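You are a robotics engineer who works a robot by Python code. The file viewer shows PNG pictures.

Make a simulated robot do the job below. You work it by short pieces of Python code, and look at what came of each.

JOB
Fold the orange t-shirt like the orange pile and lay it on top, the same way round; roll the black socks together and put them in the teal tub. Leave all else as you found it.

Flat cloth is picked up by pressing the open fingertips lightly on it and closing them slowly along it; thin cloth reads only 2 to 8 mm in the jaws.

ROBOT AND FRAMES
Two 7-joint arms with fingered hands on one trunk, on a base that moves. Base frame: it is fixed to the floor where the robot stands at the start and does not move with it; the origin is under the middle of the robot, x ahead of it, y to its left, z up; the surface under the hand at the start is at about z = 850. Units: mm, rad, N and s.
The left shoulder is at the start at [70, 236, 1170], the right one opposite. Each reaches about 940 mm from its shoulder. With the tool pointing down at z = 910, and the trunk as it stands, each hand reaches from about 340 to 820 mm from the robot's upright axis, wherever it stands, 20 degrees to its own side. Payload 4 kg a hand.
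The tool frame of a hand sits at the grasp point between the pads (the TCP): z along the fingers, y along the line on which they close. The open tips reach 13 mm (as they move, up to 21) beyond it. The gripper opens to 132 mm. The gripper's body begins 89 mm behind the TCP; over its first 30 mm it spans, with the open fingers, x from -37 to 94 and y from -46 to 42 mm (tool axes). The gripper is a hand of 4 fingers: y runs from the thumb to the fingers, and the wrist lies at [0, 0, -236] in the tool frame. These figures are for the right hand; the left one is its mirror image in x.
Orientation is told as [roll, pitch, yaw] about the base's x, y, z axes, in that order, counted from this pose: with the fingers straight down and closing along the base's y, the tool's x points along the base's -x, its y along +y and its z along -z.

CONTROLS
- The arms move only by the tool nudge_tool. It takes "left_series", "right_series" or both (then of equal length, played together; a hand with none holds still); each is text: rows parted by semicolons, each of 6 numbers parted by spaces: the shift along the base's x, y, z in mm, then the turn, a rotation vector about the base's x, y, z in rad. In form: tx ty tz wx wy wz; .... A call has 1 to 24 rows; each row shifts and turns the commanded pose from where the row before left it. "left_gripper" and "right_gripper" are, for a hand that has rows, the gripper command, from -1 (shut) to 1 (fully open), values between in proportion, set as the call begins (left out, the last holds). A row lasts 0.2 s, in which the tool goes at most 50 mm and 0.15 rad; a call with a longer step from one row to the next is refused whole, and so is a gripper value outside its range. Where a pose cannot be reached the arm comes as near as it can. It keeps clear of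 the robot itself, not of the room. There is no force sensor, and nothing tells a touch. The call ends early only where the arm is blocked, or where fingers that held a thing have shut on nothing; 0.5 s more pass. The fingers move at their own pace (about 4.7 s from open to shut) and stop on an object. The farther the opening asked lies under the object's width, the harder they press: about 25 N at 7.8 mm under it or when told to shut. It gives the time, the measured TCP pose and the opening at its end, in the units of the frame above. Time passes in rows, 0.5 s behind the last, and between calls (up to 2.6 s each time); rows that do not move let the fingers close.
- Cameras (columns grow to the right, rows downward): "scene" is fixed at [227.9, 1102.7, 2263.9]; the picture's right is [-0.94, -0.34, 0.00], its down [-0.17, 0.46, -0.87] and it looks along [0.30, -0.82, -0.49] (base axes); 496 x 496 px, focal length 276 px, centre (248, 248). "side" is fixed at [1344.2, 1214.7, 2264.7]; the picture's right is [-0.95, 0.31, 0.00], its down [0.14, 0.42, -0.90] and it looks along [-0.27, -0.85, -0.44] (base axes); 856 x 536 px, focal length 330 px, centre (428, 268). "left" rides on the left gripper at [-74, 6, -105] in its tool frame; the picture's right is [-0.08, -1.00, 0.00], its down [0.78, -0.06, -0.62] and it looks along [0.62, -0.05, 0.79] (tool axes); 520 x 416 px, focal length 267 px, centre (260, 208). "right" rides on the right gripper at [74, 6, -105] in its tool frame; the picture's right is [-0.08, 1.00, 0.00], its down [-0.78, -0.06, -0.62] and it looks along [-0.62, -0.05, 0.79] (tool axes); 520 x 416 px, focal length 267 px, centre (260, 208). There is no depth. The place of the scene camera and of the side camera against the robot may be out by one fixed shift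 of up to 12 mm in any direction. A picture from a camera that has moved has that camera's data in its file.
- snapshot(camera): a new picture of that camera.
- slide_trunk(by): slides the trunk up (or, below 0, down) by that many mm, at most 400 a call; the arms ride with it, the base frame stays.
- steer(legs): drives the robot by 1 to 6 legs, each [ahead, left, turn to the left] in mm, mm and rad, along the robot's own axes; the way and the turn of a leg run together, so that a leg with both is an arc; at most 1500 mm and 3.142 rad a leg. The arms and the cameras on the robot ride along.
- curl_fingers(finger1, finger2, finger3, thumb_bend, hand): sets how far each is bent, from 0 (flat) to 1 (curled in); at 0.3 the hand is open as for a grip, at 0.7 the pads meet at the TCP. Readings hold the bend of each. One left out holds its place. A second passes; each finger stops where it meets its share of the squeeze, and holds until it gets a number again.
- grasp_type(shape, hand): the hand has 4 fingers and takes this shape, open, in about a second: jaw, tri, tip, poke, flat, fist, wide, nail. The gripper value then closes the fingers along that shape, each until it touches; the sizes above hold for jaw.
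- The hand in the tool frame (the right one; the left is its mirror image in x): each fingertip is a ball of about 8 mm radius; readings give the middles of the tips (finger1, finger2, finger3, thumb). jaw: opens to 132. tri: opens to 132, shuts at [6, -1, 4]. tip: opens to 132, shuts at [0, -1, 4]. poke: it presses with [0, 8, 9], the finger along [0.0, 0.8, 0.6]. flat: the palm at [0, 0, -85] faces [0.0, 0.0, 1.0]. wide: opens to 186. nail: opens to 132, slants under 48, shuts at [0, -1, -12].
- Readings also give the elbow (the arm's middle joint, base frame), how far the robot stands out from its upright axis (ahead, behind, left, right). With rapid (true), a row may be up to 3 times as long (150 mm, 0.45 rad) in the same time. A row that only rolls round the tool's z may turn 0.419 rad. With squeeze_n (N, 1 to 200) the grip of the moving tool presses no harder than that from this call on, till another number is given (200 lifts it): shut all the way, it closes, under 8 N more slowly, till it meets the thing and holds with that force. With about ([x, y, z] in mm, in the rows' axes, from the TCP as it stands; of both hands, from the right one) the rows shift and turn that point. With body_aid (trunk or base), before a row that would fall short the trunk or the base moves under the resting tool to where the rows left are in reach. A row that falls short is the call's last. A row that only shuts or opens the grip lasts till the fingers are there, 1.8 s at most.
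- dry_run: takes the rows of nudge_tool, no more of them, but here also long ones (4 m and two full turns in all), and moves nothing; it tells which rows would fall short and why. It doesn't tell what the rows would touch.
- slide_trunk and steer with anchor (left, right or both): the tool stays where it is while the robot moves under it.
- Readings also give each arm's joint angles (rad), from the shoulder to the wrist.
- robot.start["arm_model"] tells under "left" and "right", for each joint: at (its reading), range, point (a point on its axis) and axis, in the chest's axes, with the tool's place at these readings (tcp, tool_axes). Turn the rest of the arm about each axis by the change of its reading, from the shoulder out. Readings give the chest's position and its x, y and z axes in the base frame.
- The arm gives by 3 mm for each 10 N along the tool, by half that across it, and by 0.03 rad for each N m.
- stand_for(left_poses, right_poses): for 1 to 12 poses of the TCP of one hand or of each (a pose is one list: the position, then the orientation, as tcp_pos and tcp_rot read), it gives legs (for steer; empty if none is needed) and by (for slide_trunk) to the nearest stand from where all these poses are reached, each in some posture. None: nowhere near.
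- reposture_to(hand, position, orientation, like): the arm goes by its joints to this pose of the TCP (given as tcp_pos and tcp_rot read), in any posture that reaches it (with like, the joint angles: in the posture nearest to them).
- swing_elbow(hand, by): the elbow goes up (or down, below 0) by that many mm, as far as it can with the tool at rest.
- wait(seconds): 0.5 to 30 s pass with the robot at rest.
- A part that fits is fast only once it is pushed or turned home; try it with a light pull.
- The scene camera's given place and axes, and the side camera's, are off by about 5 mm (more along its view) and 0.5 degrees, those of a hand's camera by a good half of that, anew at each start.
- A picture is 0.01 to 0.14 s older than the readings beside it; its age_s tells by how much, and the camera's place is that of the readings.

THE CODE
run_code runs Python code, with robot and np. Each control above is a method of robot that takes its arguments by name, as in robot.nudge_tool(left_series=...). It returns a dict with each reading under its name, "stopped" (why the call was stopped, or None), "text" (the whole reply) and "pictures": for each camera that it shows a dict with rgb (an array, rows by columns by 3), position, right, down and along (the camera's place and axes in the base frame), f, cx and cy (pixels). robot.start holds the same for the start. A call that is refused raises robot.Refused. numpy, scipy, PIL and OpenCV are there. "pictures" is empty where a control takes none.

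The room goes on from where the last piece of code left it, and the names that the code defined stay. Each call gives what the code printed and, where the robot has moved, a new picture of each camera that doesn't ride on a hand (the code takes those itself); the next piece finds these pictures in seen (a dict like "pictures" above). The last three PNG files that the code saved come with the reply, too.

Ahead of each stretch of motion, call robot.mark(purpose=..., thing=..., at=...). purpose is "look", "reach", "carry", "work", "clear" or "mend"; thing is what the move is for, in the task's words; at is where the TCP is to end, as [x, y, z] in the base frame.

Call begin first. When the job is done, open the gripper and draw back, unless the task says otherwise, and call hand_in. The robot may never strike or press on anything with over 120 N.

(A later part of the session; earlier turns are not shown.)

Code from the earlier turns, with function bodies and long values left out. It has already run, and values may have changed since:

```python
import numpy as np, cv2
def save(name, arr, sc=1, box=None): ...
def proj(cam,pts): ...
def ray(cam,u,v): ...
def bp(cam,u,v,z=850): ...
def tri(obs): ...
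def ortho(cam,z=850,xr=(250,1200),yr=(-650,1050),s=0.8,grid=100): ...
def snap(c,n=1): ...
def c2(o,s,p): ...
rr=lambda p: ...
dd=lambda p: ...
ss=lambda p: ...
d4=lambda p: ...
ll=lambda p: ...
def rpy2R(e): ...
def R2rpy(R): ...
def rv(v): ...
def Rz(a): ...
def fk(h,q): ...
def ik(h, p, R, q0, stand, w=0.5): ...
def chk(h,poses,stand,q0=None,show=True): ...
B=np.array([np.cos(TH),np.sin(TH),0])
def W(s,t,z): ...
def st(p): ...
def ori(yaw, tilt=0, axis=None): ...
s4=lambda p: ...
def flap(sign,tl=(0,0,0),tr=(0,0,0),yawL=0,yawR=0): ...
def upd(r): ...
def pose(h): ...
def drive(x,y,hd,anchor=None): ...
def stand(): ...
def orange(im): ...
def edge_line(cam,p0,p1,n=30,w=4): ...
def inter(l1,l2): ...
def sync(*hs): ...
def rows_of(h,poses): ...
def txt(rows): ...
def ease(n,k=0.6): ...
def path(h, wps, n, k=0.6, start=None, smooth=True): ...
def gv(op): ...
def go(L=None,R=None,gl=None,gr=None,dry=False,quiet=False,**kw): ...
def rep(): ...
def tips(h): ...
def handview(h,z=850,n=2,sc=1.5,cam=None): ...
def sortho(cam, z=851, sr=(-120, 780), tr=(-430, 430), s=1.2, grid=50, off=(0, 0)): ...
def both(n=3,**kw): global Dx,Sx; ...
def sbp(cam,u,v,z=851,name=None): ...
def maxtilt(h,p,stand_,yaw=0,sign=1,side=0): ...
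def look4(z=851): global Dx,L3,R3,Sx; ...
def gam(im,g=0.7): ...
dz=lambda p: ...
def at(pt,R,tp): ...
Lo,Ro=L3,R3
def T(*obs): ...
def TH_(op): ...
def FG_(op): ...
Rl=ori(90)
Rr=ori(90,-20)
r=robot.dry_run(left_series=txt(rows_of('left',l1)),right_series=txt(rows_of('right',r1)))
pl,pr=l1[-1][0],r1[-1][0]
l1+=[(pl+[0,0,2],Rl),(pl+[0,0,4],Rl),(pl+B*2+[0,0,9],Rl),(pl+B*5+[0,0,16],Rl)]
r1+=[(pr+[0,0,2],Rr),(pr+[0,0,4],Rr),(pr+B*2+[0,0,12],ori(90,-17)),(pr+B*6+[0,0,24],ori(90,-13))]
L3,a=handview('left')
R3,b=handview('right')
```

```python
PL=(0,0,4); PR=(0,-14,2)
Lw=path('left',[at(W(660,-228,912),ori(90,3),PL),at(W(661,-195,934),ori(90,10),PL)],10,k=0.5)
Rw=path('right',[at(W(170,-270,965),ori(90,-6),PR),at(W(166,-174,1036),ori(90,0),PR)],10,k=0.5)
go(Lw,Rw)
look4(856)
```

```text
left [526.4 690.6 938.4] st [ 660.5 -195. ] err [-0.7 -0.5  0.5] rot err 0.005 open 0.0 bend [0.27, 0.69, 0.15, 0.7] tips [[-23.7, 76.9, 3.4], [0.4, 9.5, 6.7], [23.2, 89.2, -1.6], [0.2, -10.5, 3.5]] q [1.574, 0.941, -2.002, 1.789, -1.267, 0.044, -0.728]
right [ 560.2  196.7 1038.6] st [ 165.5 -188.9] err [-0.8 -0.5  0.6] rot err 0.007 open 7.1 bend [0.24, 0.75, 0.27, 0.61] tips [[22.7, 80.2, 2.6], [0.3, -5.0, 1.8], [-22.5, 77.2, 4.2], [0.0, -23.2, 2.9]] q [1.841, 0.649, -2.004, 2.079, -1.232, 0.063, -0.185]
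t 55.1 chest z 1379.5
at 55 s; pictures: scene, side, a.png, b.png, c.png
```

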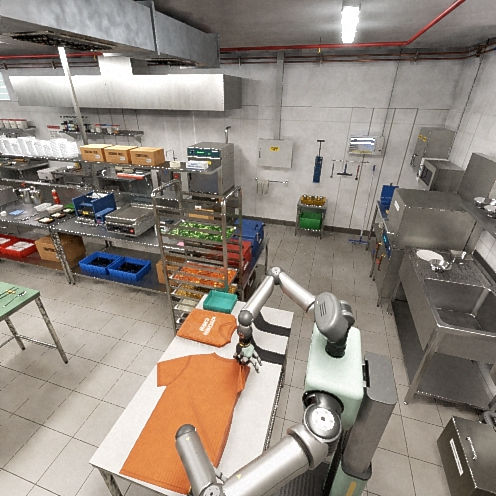

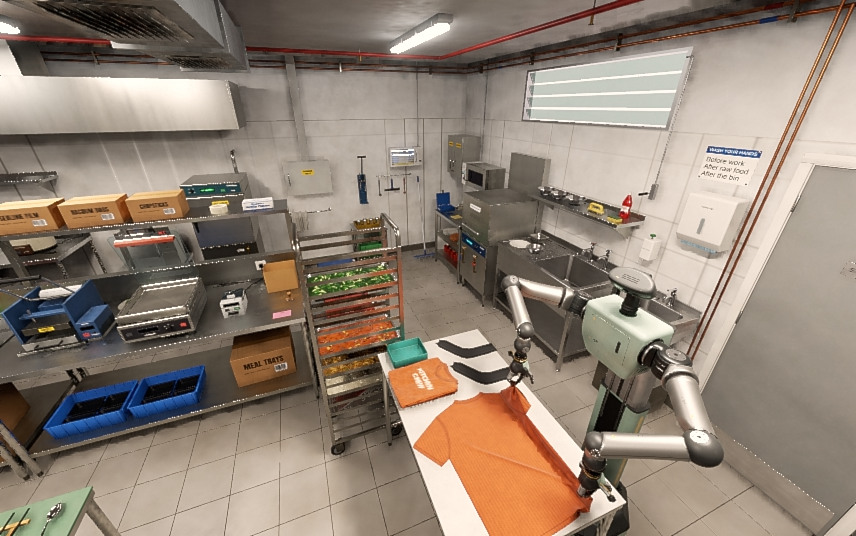

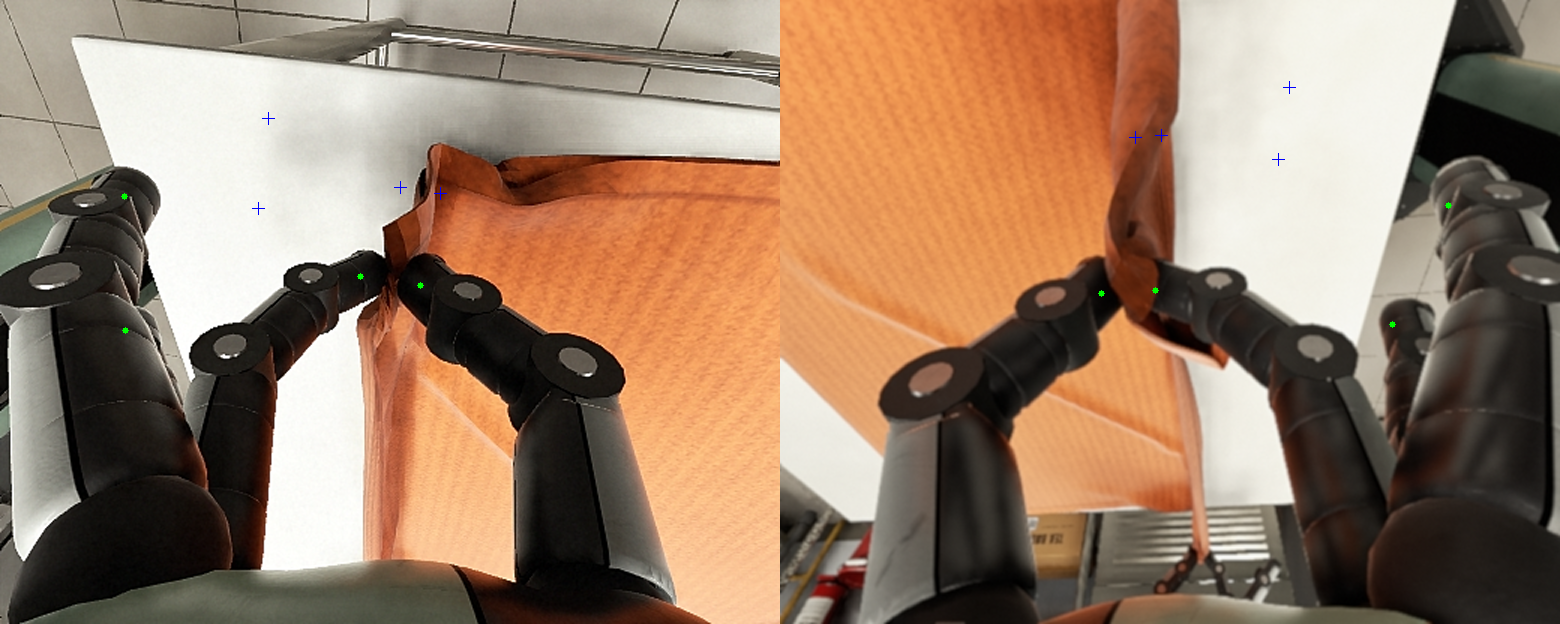

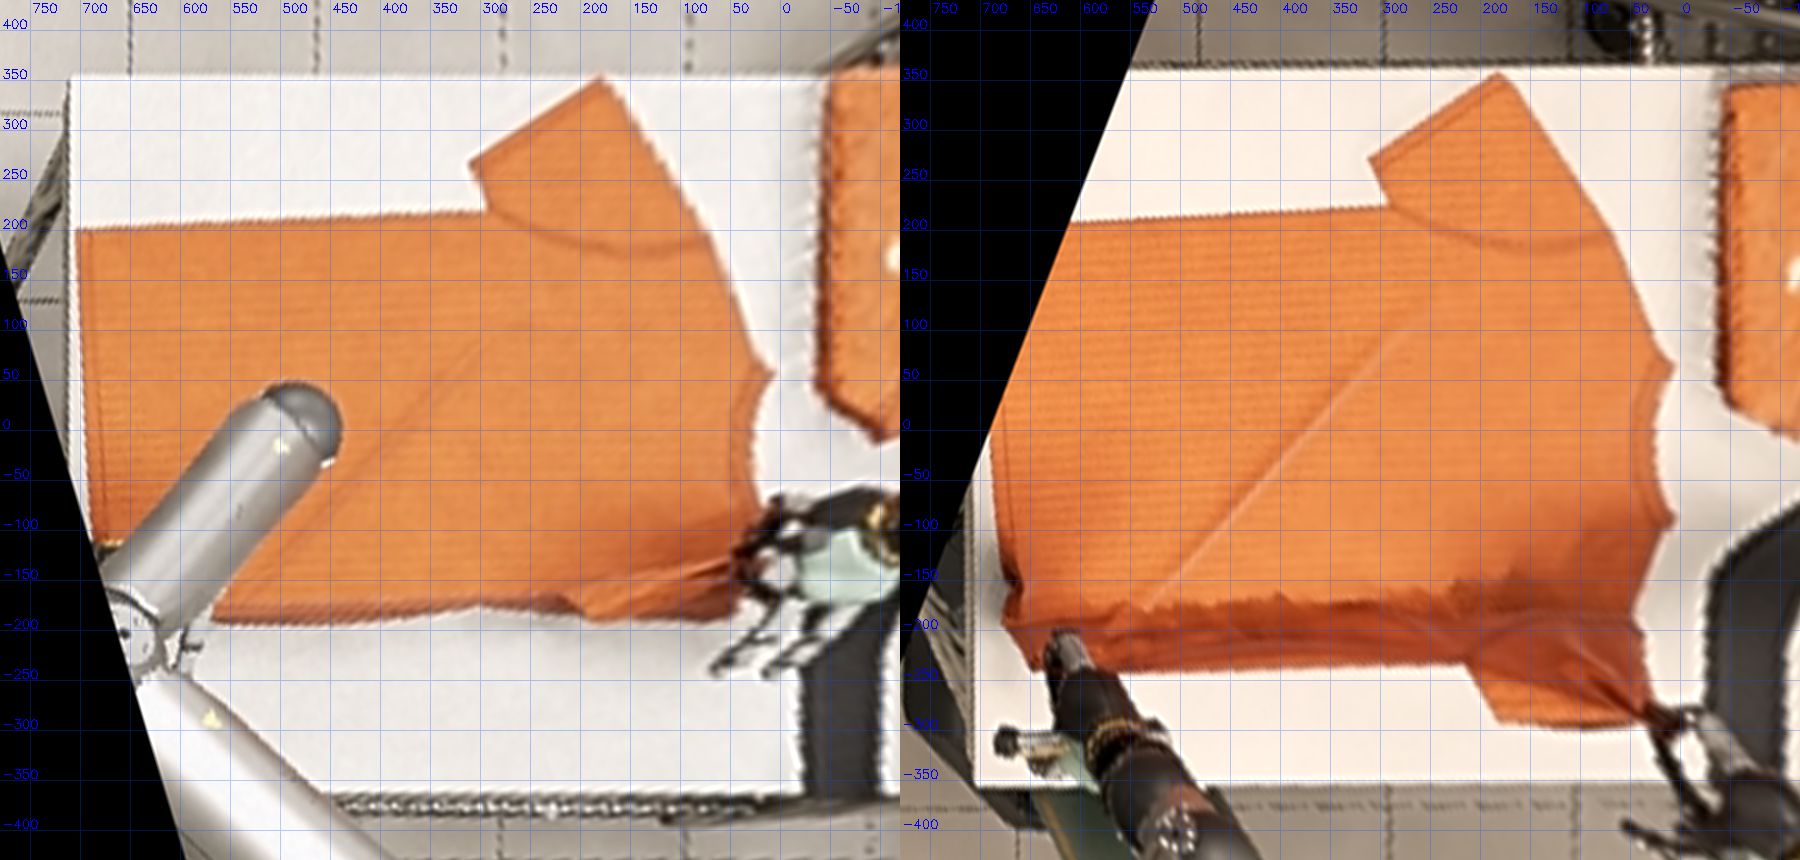

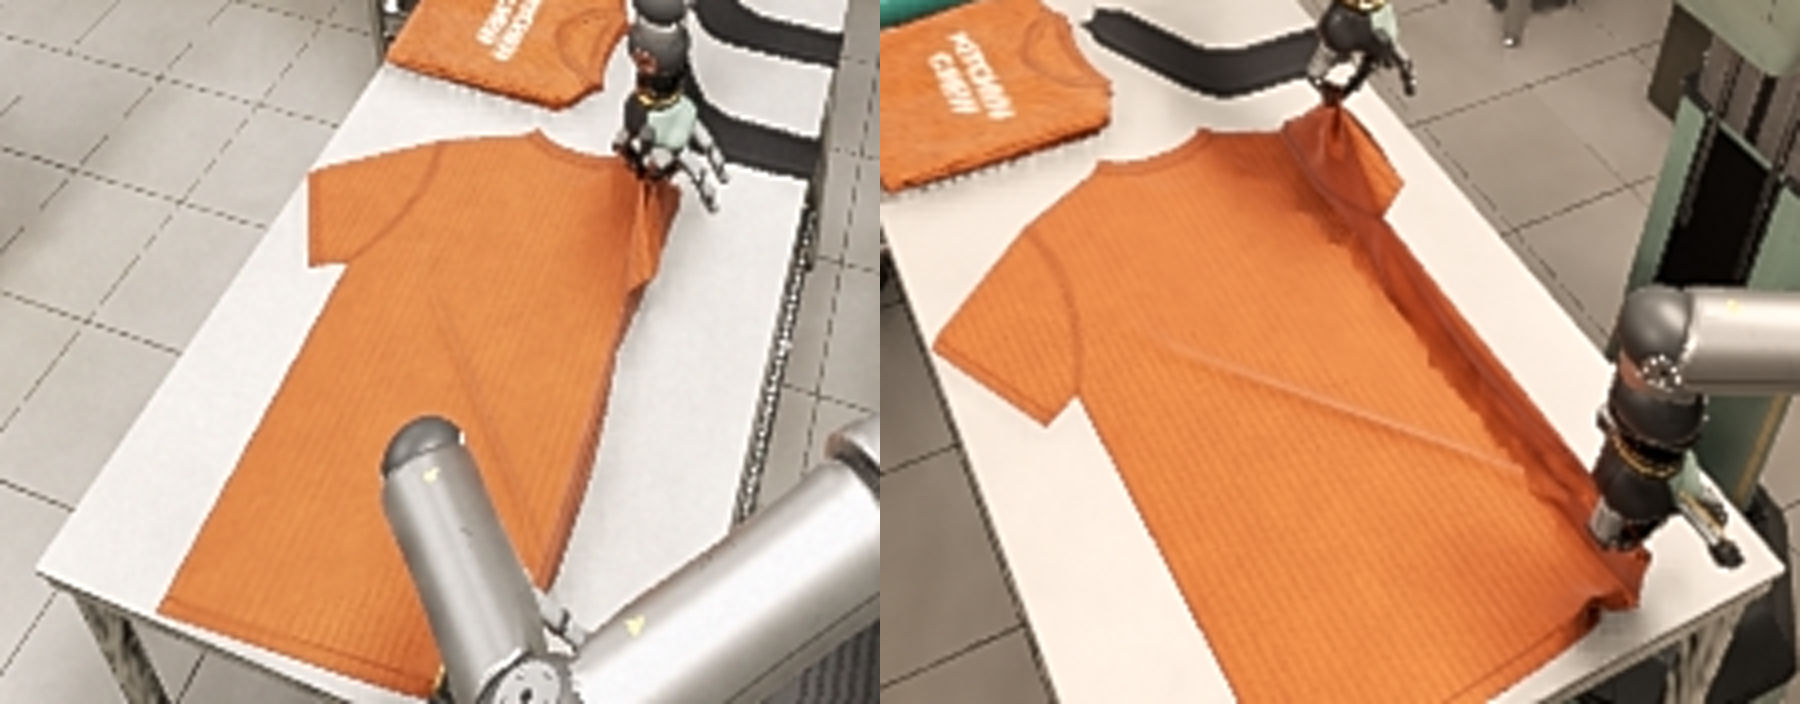

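```python
Lw=path('left',[at(W(662,-160,923),ori(90,18),PL),at(W(663,-130,900),ori(90,25),PL),at(W(664,-113,879),ori(90,28),PL)],12,k=0.5)
Rw=path('right',[at(W(172,-85,1005),ori(90,2),PR),at(W(174,-10,940),ori(90,5),PR),at(W(175,18,888),ori(90,6),PR)],12,k=0.5)
r=robot.dry_run(left_series=txt(rows_of('left',Lw)),right_series=txt(rows_of('right',Rw))); print(r['text'])
if 'every row' in r['text']:
    go(Lw,Rw)
    look4(856)
```

```text
every row is in reach
left fingertips at the last pose, as now bent (base frame): [[538.0, 717.0, 916.0], [598.0, 698.0, 881.0], [533.0, 671.0, 926.0], [616.0, 699.0, 875.0]]
right fingertips at the last pose, as now bent (base frame): [[674.0, 189.0, 898.0], [757.0, 216.0, 890.0], [674.0, 235.0, 897.0], [775.0, 217.0, 887.0]]
left [608.9 698.7 883. ] st [ 664.  -112.2] err [-1.1 -0.1  0.5] rot err 0.007 open 0.0 bend [0.27, 0.68, 0.15, 0.7] tips [[-23.7, 76.9, 3.4], [0.4, 9.5, 6.7], [23.2, 89.2, -1.6], [0.2, -10.5, 3.5]] q [1.422, 0.29, -2.402, 0.705, -1.339, 0.759, -1.199]
right [752.6 215.4 892.2] st [173.4   4.3] err [ 0.1 -1.6  0.7] rot err 0.007 open 7.1 bend [0.24, 0.75, 0.27, 0.61] tips [[22.7, 80.2, 2.6], [0.3, -5.0, 1.8], [-22.5, 77.2, 4.2], [0.0, -23.2, 2.9]] q [1.471, 0.093, -2.229, 0.737, -1.091, 0.476, -0.815]
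t 59.0 chest z 1379.6
at 59 s; pictures: scene, side, a.png, b.png, c.png
```

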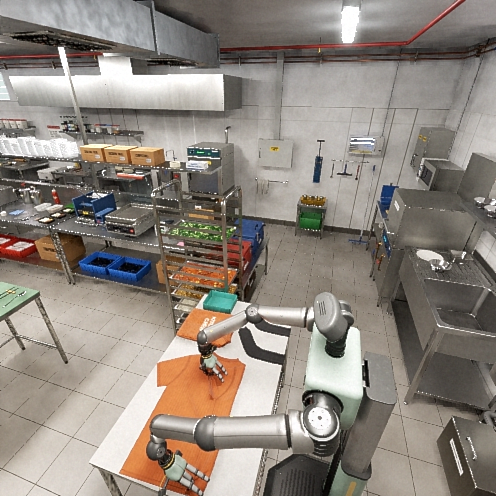

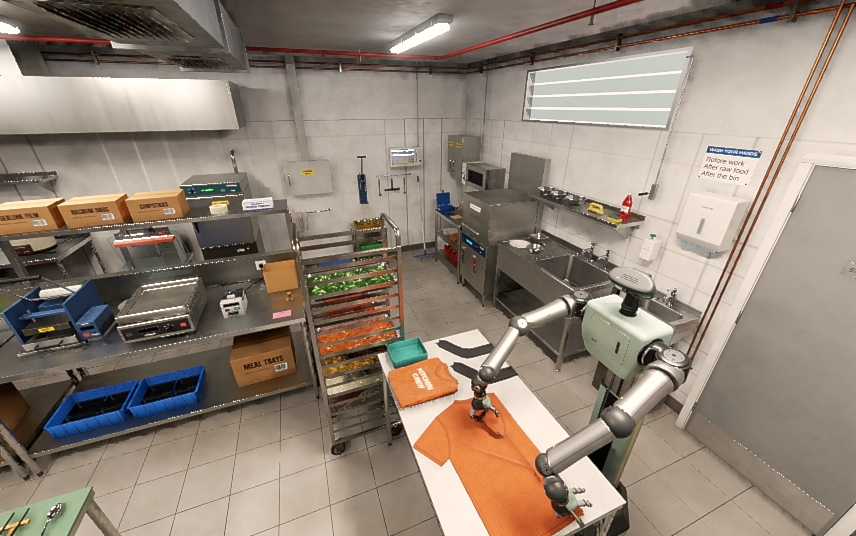

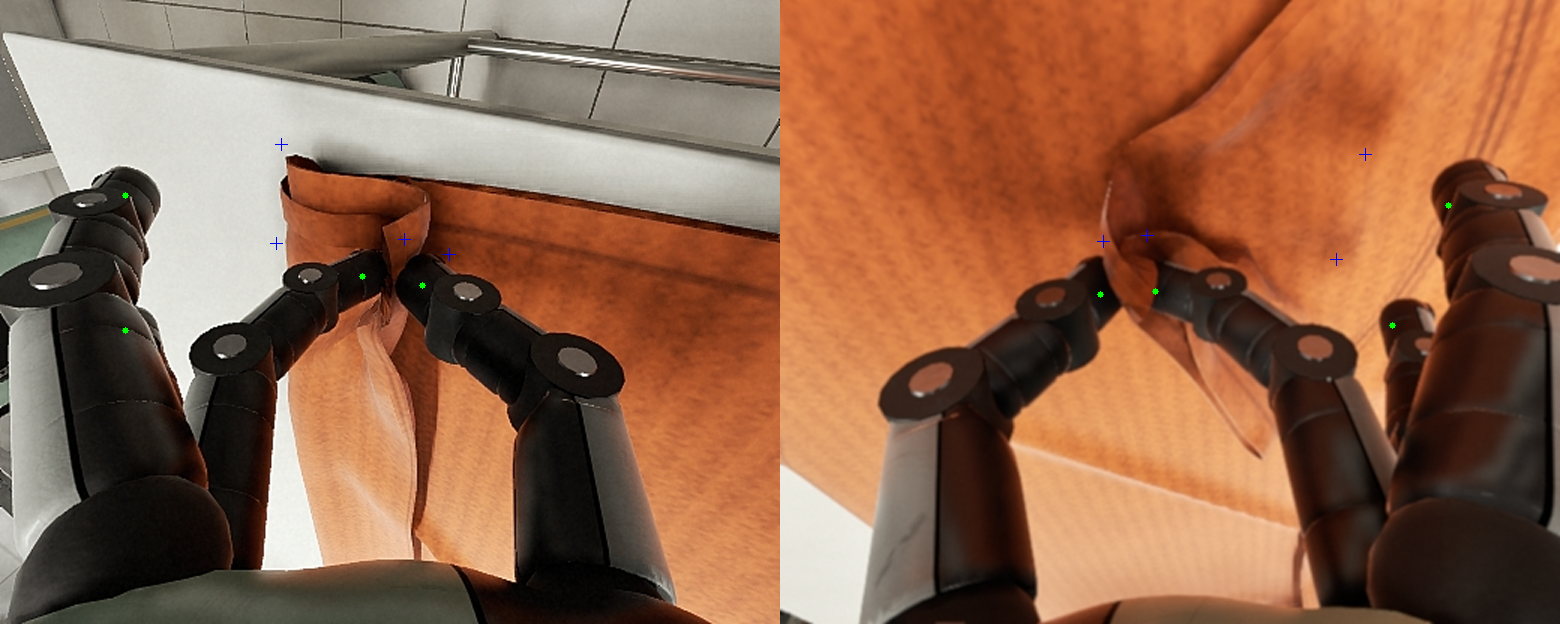

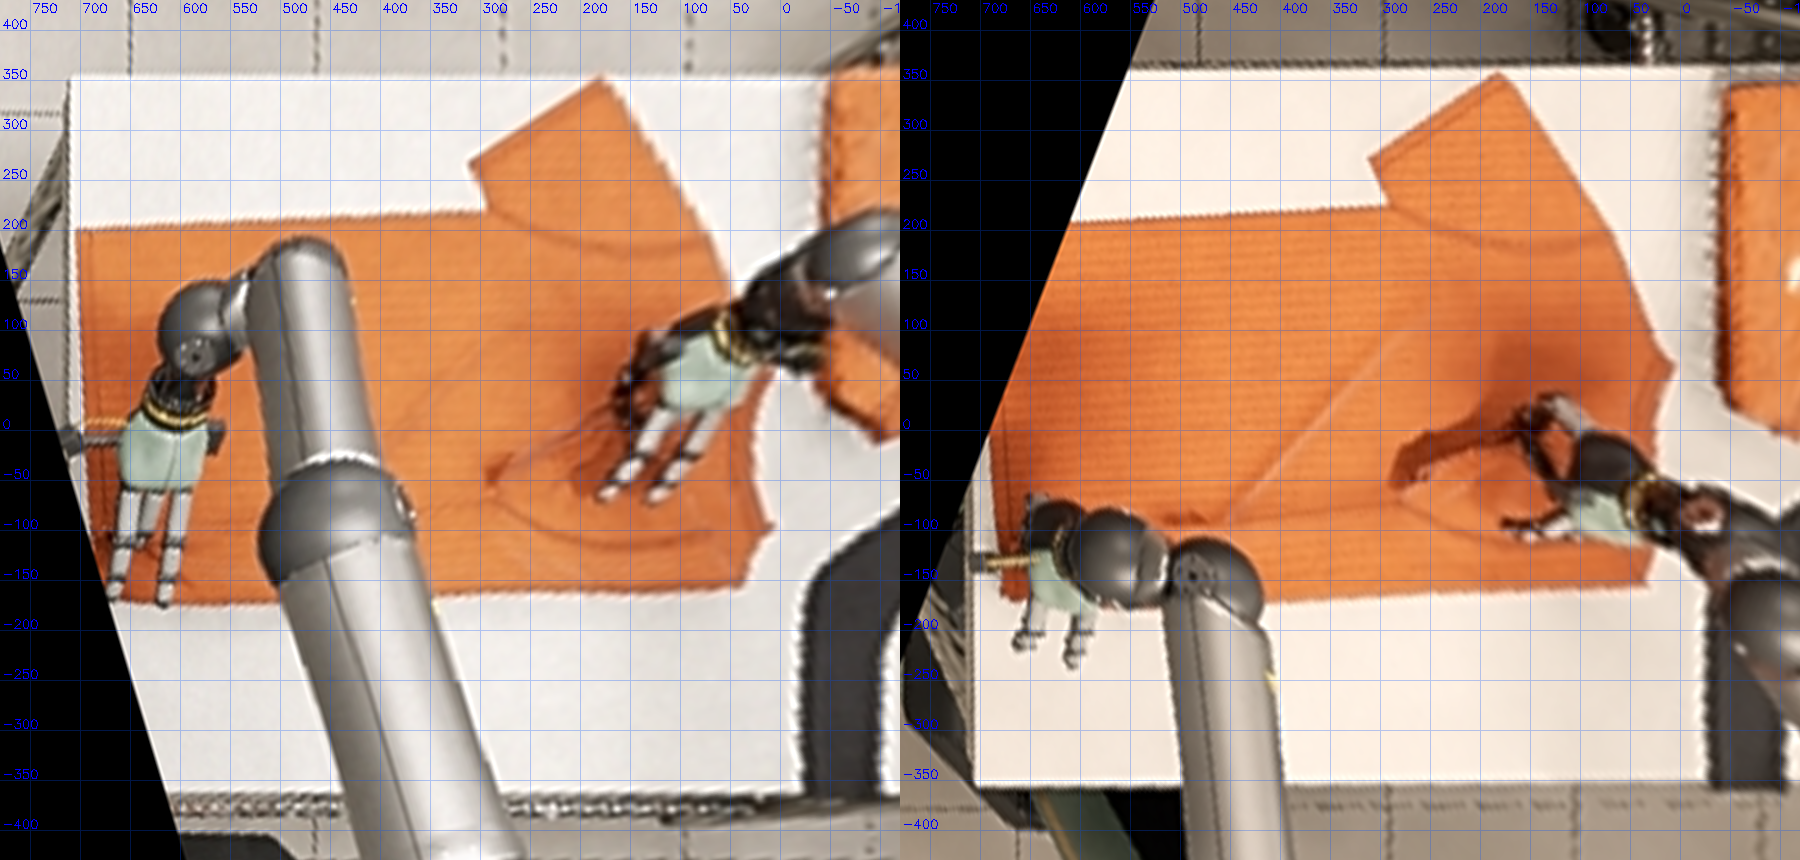

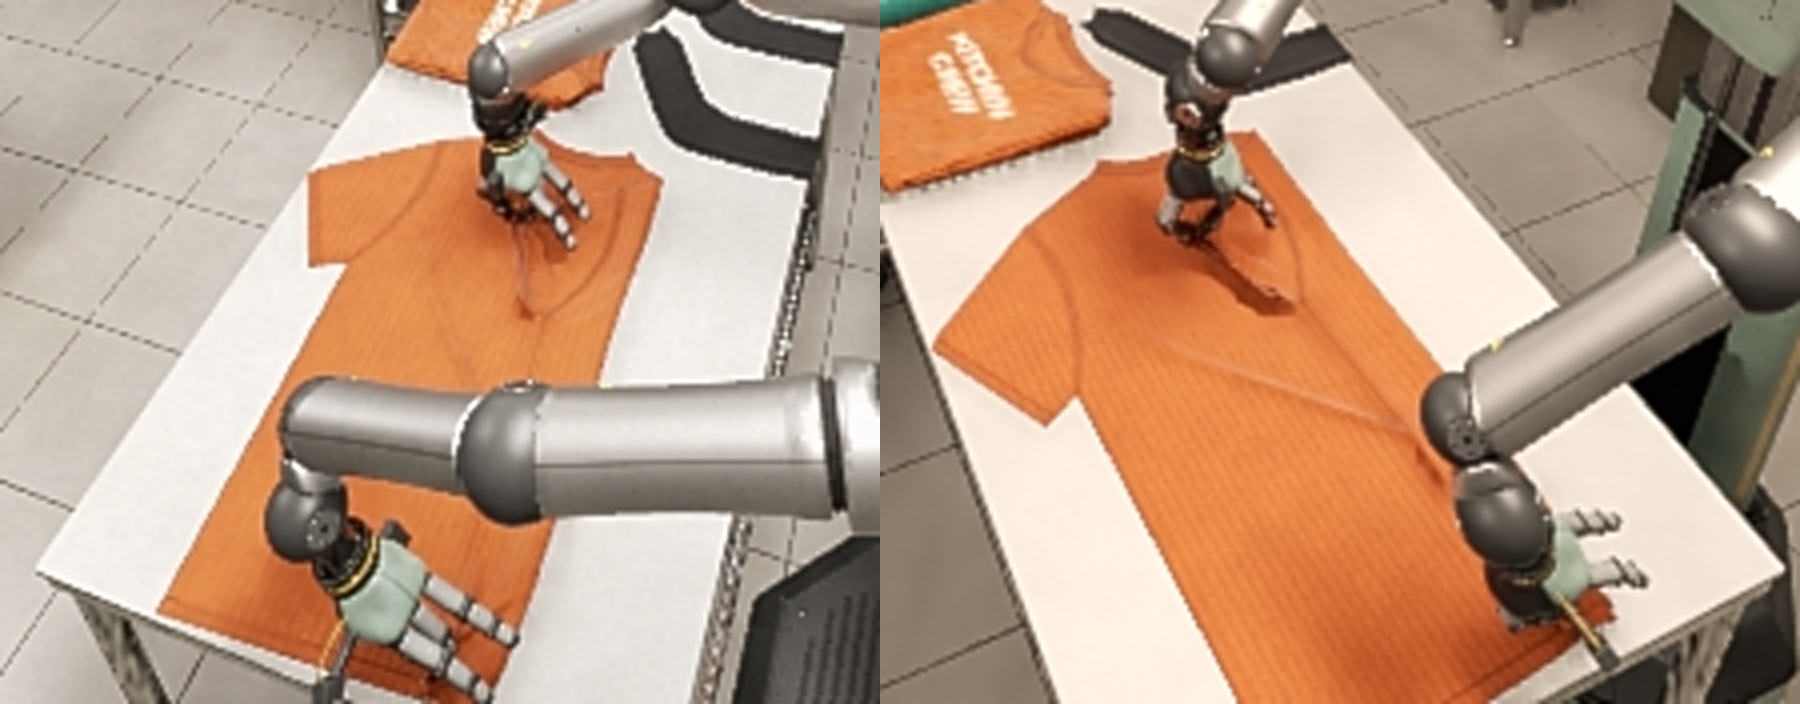

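```python
l1=path('left',[at(W(664,-111,876),ori(90,24),PL)],4)
l1+=path('left',[at(W(664,-116,869),ori(90,8),FG_(30)),at(W(664,-86,864),ori(90,2),FG_(30))],7,start=l1[-1])
l1+=path('left',[(W(655,-68,930),ori(90,0))],4,start=l1[-1])
r1=path('right',[at(W(175,21,872),ori(90,4),PR)],4)
r1+=path('right',[at(W(176,5,867),ori(90,0),FG_(26)),at(W(177,40,866),ori(90,-2),FG_(26))],7,start=r1[-1])
r1+=path('right',[(W(177,50,930),ori(90,-3))],4,start=r1[-1])
r=robot.dry_run(left_series=txt(rows_of('left',l1)),right_series=txt(rows_of('right',r1))); print(r['text'])
if 'every row' in r['text']:
    robot.mark(purpose='clear',thing='orange t-shirt (near flap)',at=[float(v) for v in W(655,-68,930)])
    go(l1,r1,30,26)
    look4(853)
```

```text
every row is in reach
left fingertips at the last pose, as now bent (base frame): [[575.0, 710.0, 927.0], [644.0, 691.0, 924.0], [565.0, 664.0, 932.0], [663.0, 692.0, 927.0]]
right fingertips at the last pose, as now bent (base frame): [[719.0, 193.0, 924.0], [803.0, 221.0, 929.0], [720.0, 239.0, 924.0], [821.0, 222.0, 929.0]]
left [652.6 690.8 931.3] st [653.7 -69. ] err [-0.9 -1.4  1.3] rot err 0.007 open 31.3 bend [0.01, 0.61, 0.01, 0.61] tips [[-23.2, 102.1, -11.4], [-0.4, 22.3, 4.7], [23.7, 102.6, -11.7], [0.2, -25.0, 2.4]] q [1.611, 0.747, -2.079, 1.475, -1.098, 0.07, -0.827]
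right [797.6 220.7 930.9] st [176.2  49.5] err [-0.4 -0.8  0.9] rot err 0.009 open 25.8 bend [0.0, 0.62, 0.01, 0.63] tips [[22.4, 103.0, -12.0], [-0.1, 20.6, 4.6], [-23.3, 101.9, -12.5], [0.3, -21.9, 3.8]] q [1.494, 0.157, -2.019, 0.764, -1.141, 0.244, -0.887]
t 63.2 chest z 1378.8
at 63 s; pictures: scene, side, a.png, b.png, c.png
```

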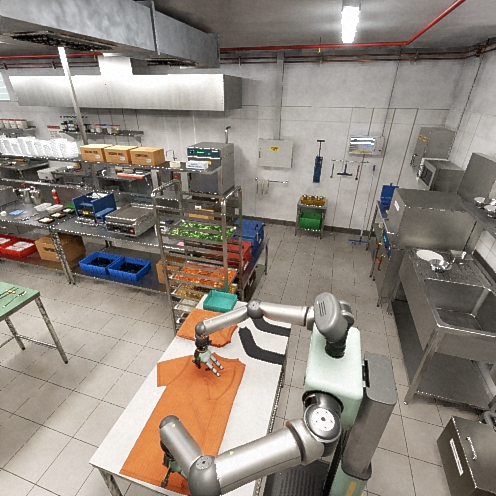

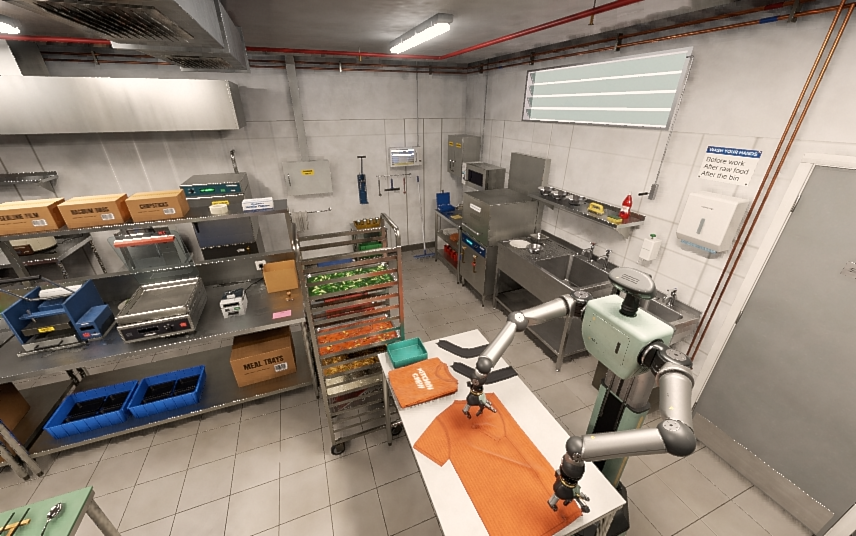

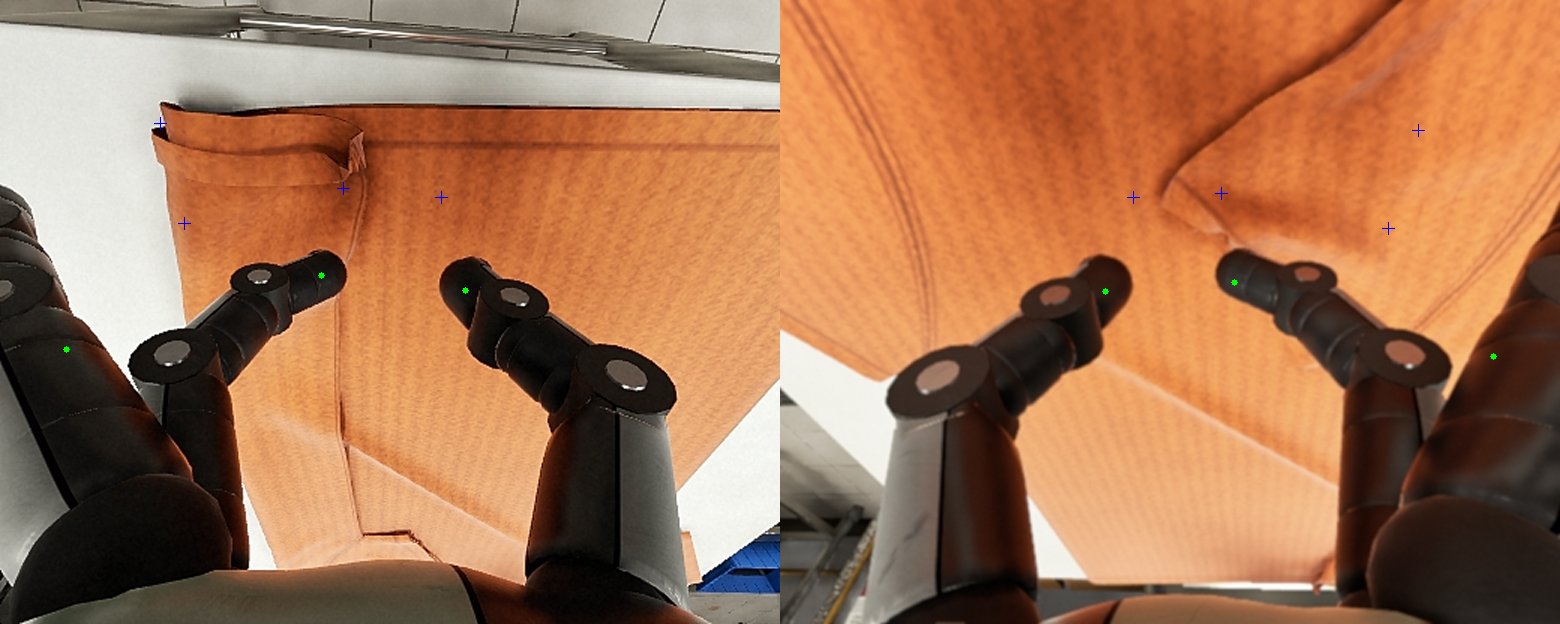

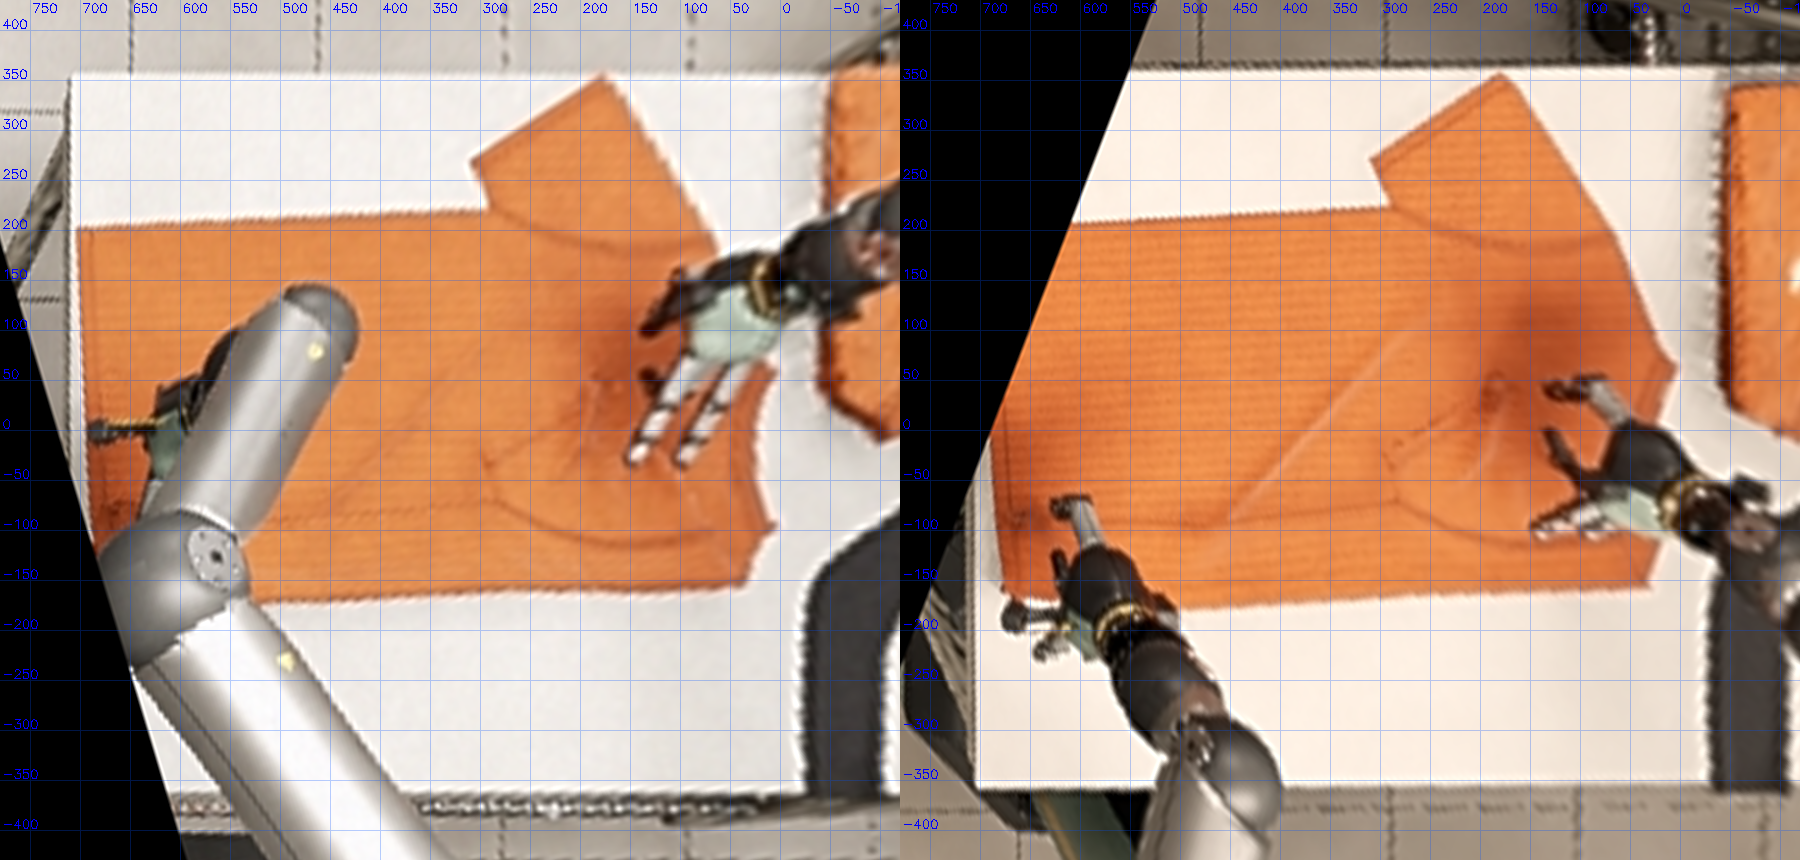

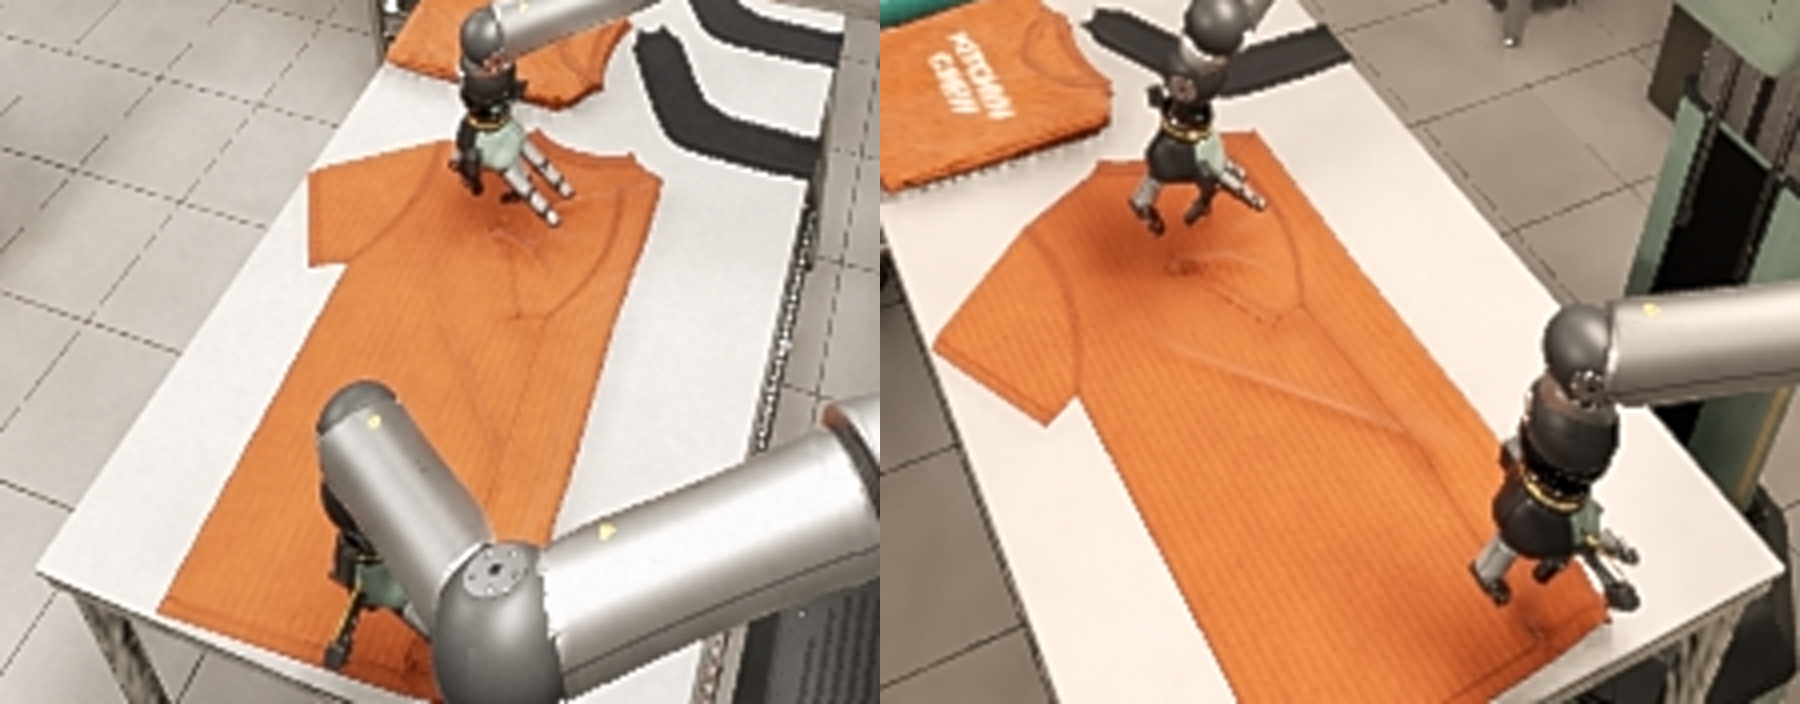

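```python
Rv=ori(90)
l1=path('left',[(W(575,-110,895),Rv),(W(560,-116,862.5),Rv)],9)
r1=path('right',[(W(90,-85,898),Rv),(W(75,-99,861),Rv)],9)
l1+=[l1[-1]]; r1+=[r1[-1]]
l1+=path('left',[(W(560,-116-59,862.5),Rv)],6,start=l1[-1])
r1+=path('right',[(W(75,-99-65,861),Rv)],6,start=r1[-1])
r=robot.dry_run(left_series=txt(rows_of('left',l1)),right_series=txt(rows_of('right',r1))); print(r['text'])
if 'every row' in r['text']:
    robot.mark(purpose='work',thing='orange t-shirt (slide it nearer to reach the far side)',at=[float(v) for v in W(560,-294,863)])
    go(l1,r1,72,72)
    look4(853)
```

```text
every row is in reach
left fingertips at the last pose, as now bent (base frame): [[447.0, 608.0, 876.0], [528.0, 589.0, 859.0], [450.0, 562.0, 876.0], [576.0, 592.0, 861.0]]
right fingertips at the last pose, as now bent (base frame): [[488.0, 78.0, 875.0], [569.0, 106.0, 857.0], [486.0, 124.0, 875.0], [611.0, 108.0, 858.0]]
left [552.  588.8 865.9] st [ 557.4 -175.2] err [-0.  -2.6  3.4] rot err 0.007 open 72.2 bend [0.01, 0.48, 0.01, 0.48] tips [[-23.2, 102.1, -11.4], [-0.2, 43.4, 5.5], [23.7, 102.6, -11.7], [0.6, -44.9, 4.1]] q [1.445, 0.696, -2.066, 1.777, -1.026, -0.206, -0.515]
right [587.8 106.  863.5] st [  73.4 -166.4] err [-2.3 -1.7  2.5] rot err 0.011 open 72.6 bend [0.0, 0.48, 0.01, 0.48] tips [[22.4, 103.0, -12.0], [-0.1, 44.2, 4.8], [-23.3, 101.9, -12.5], [-0.1, -46.6, 3.9]] q [1.407, 0.78, -2.007, 1.719, -1.038, -0.185, -0.665]
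t 66.8 chest z 1380.4
at 67 s; pictures: scene, side, a.png, b.png, c.png
```

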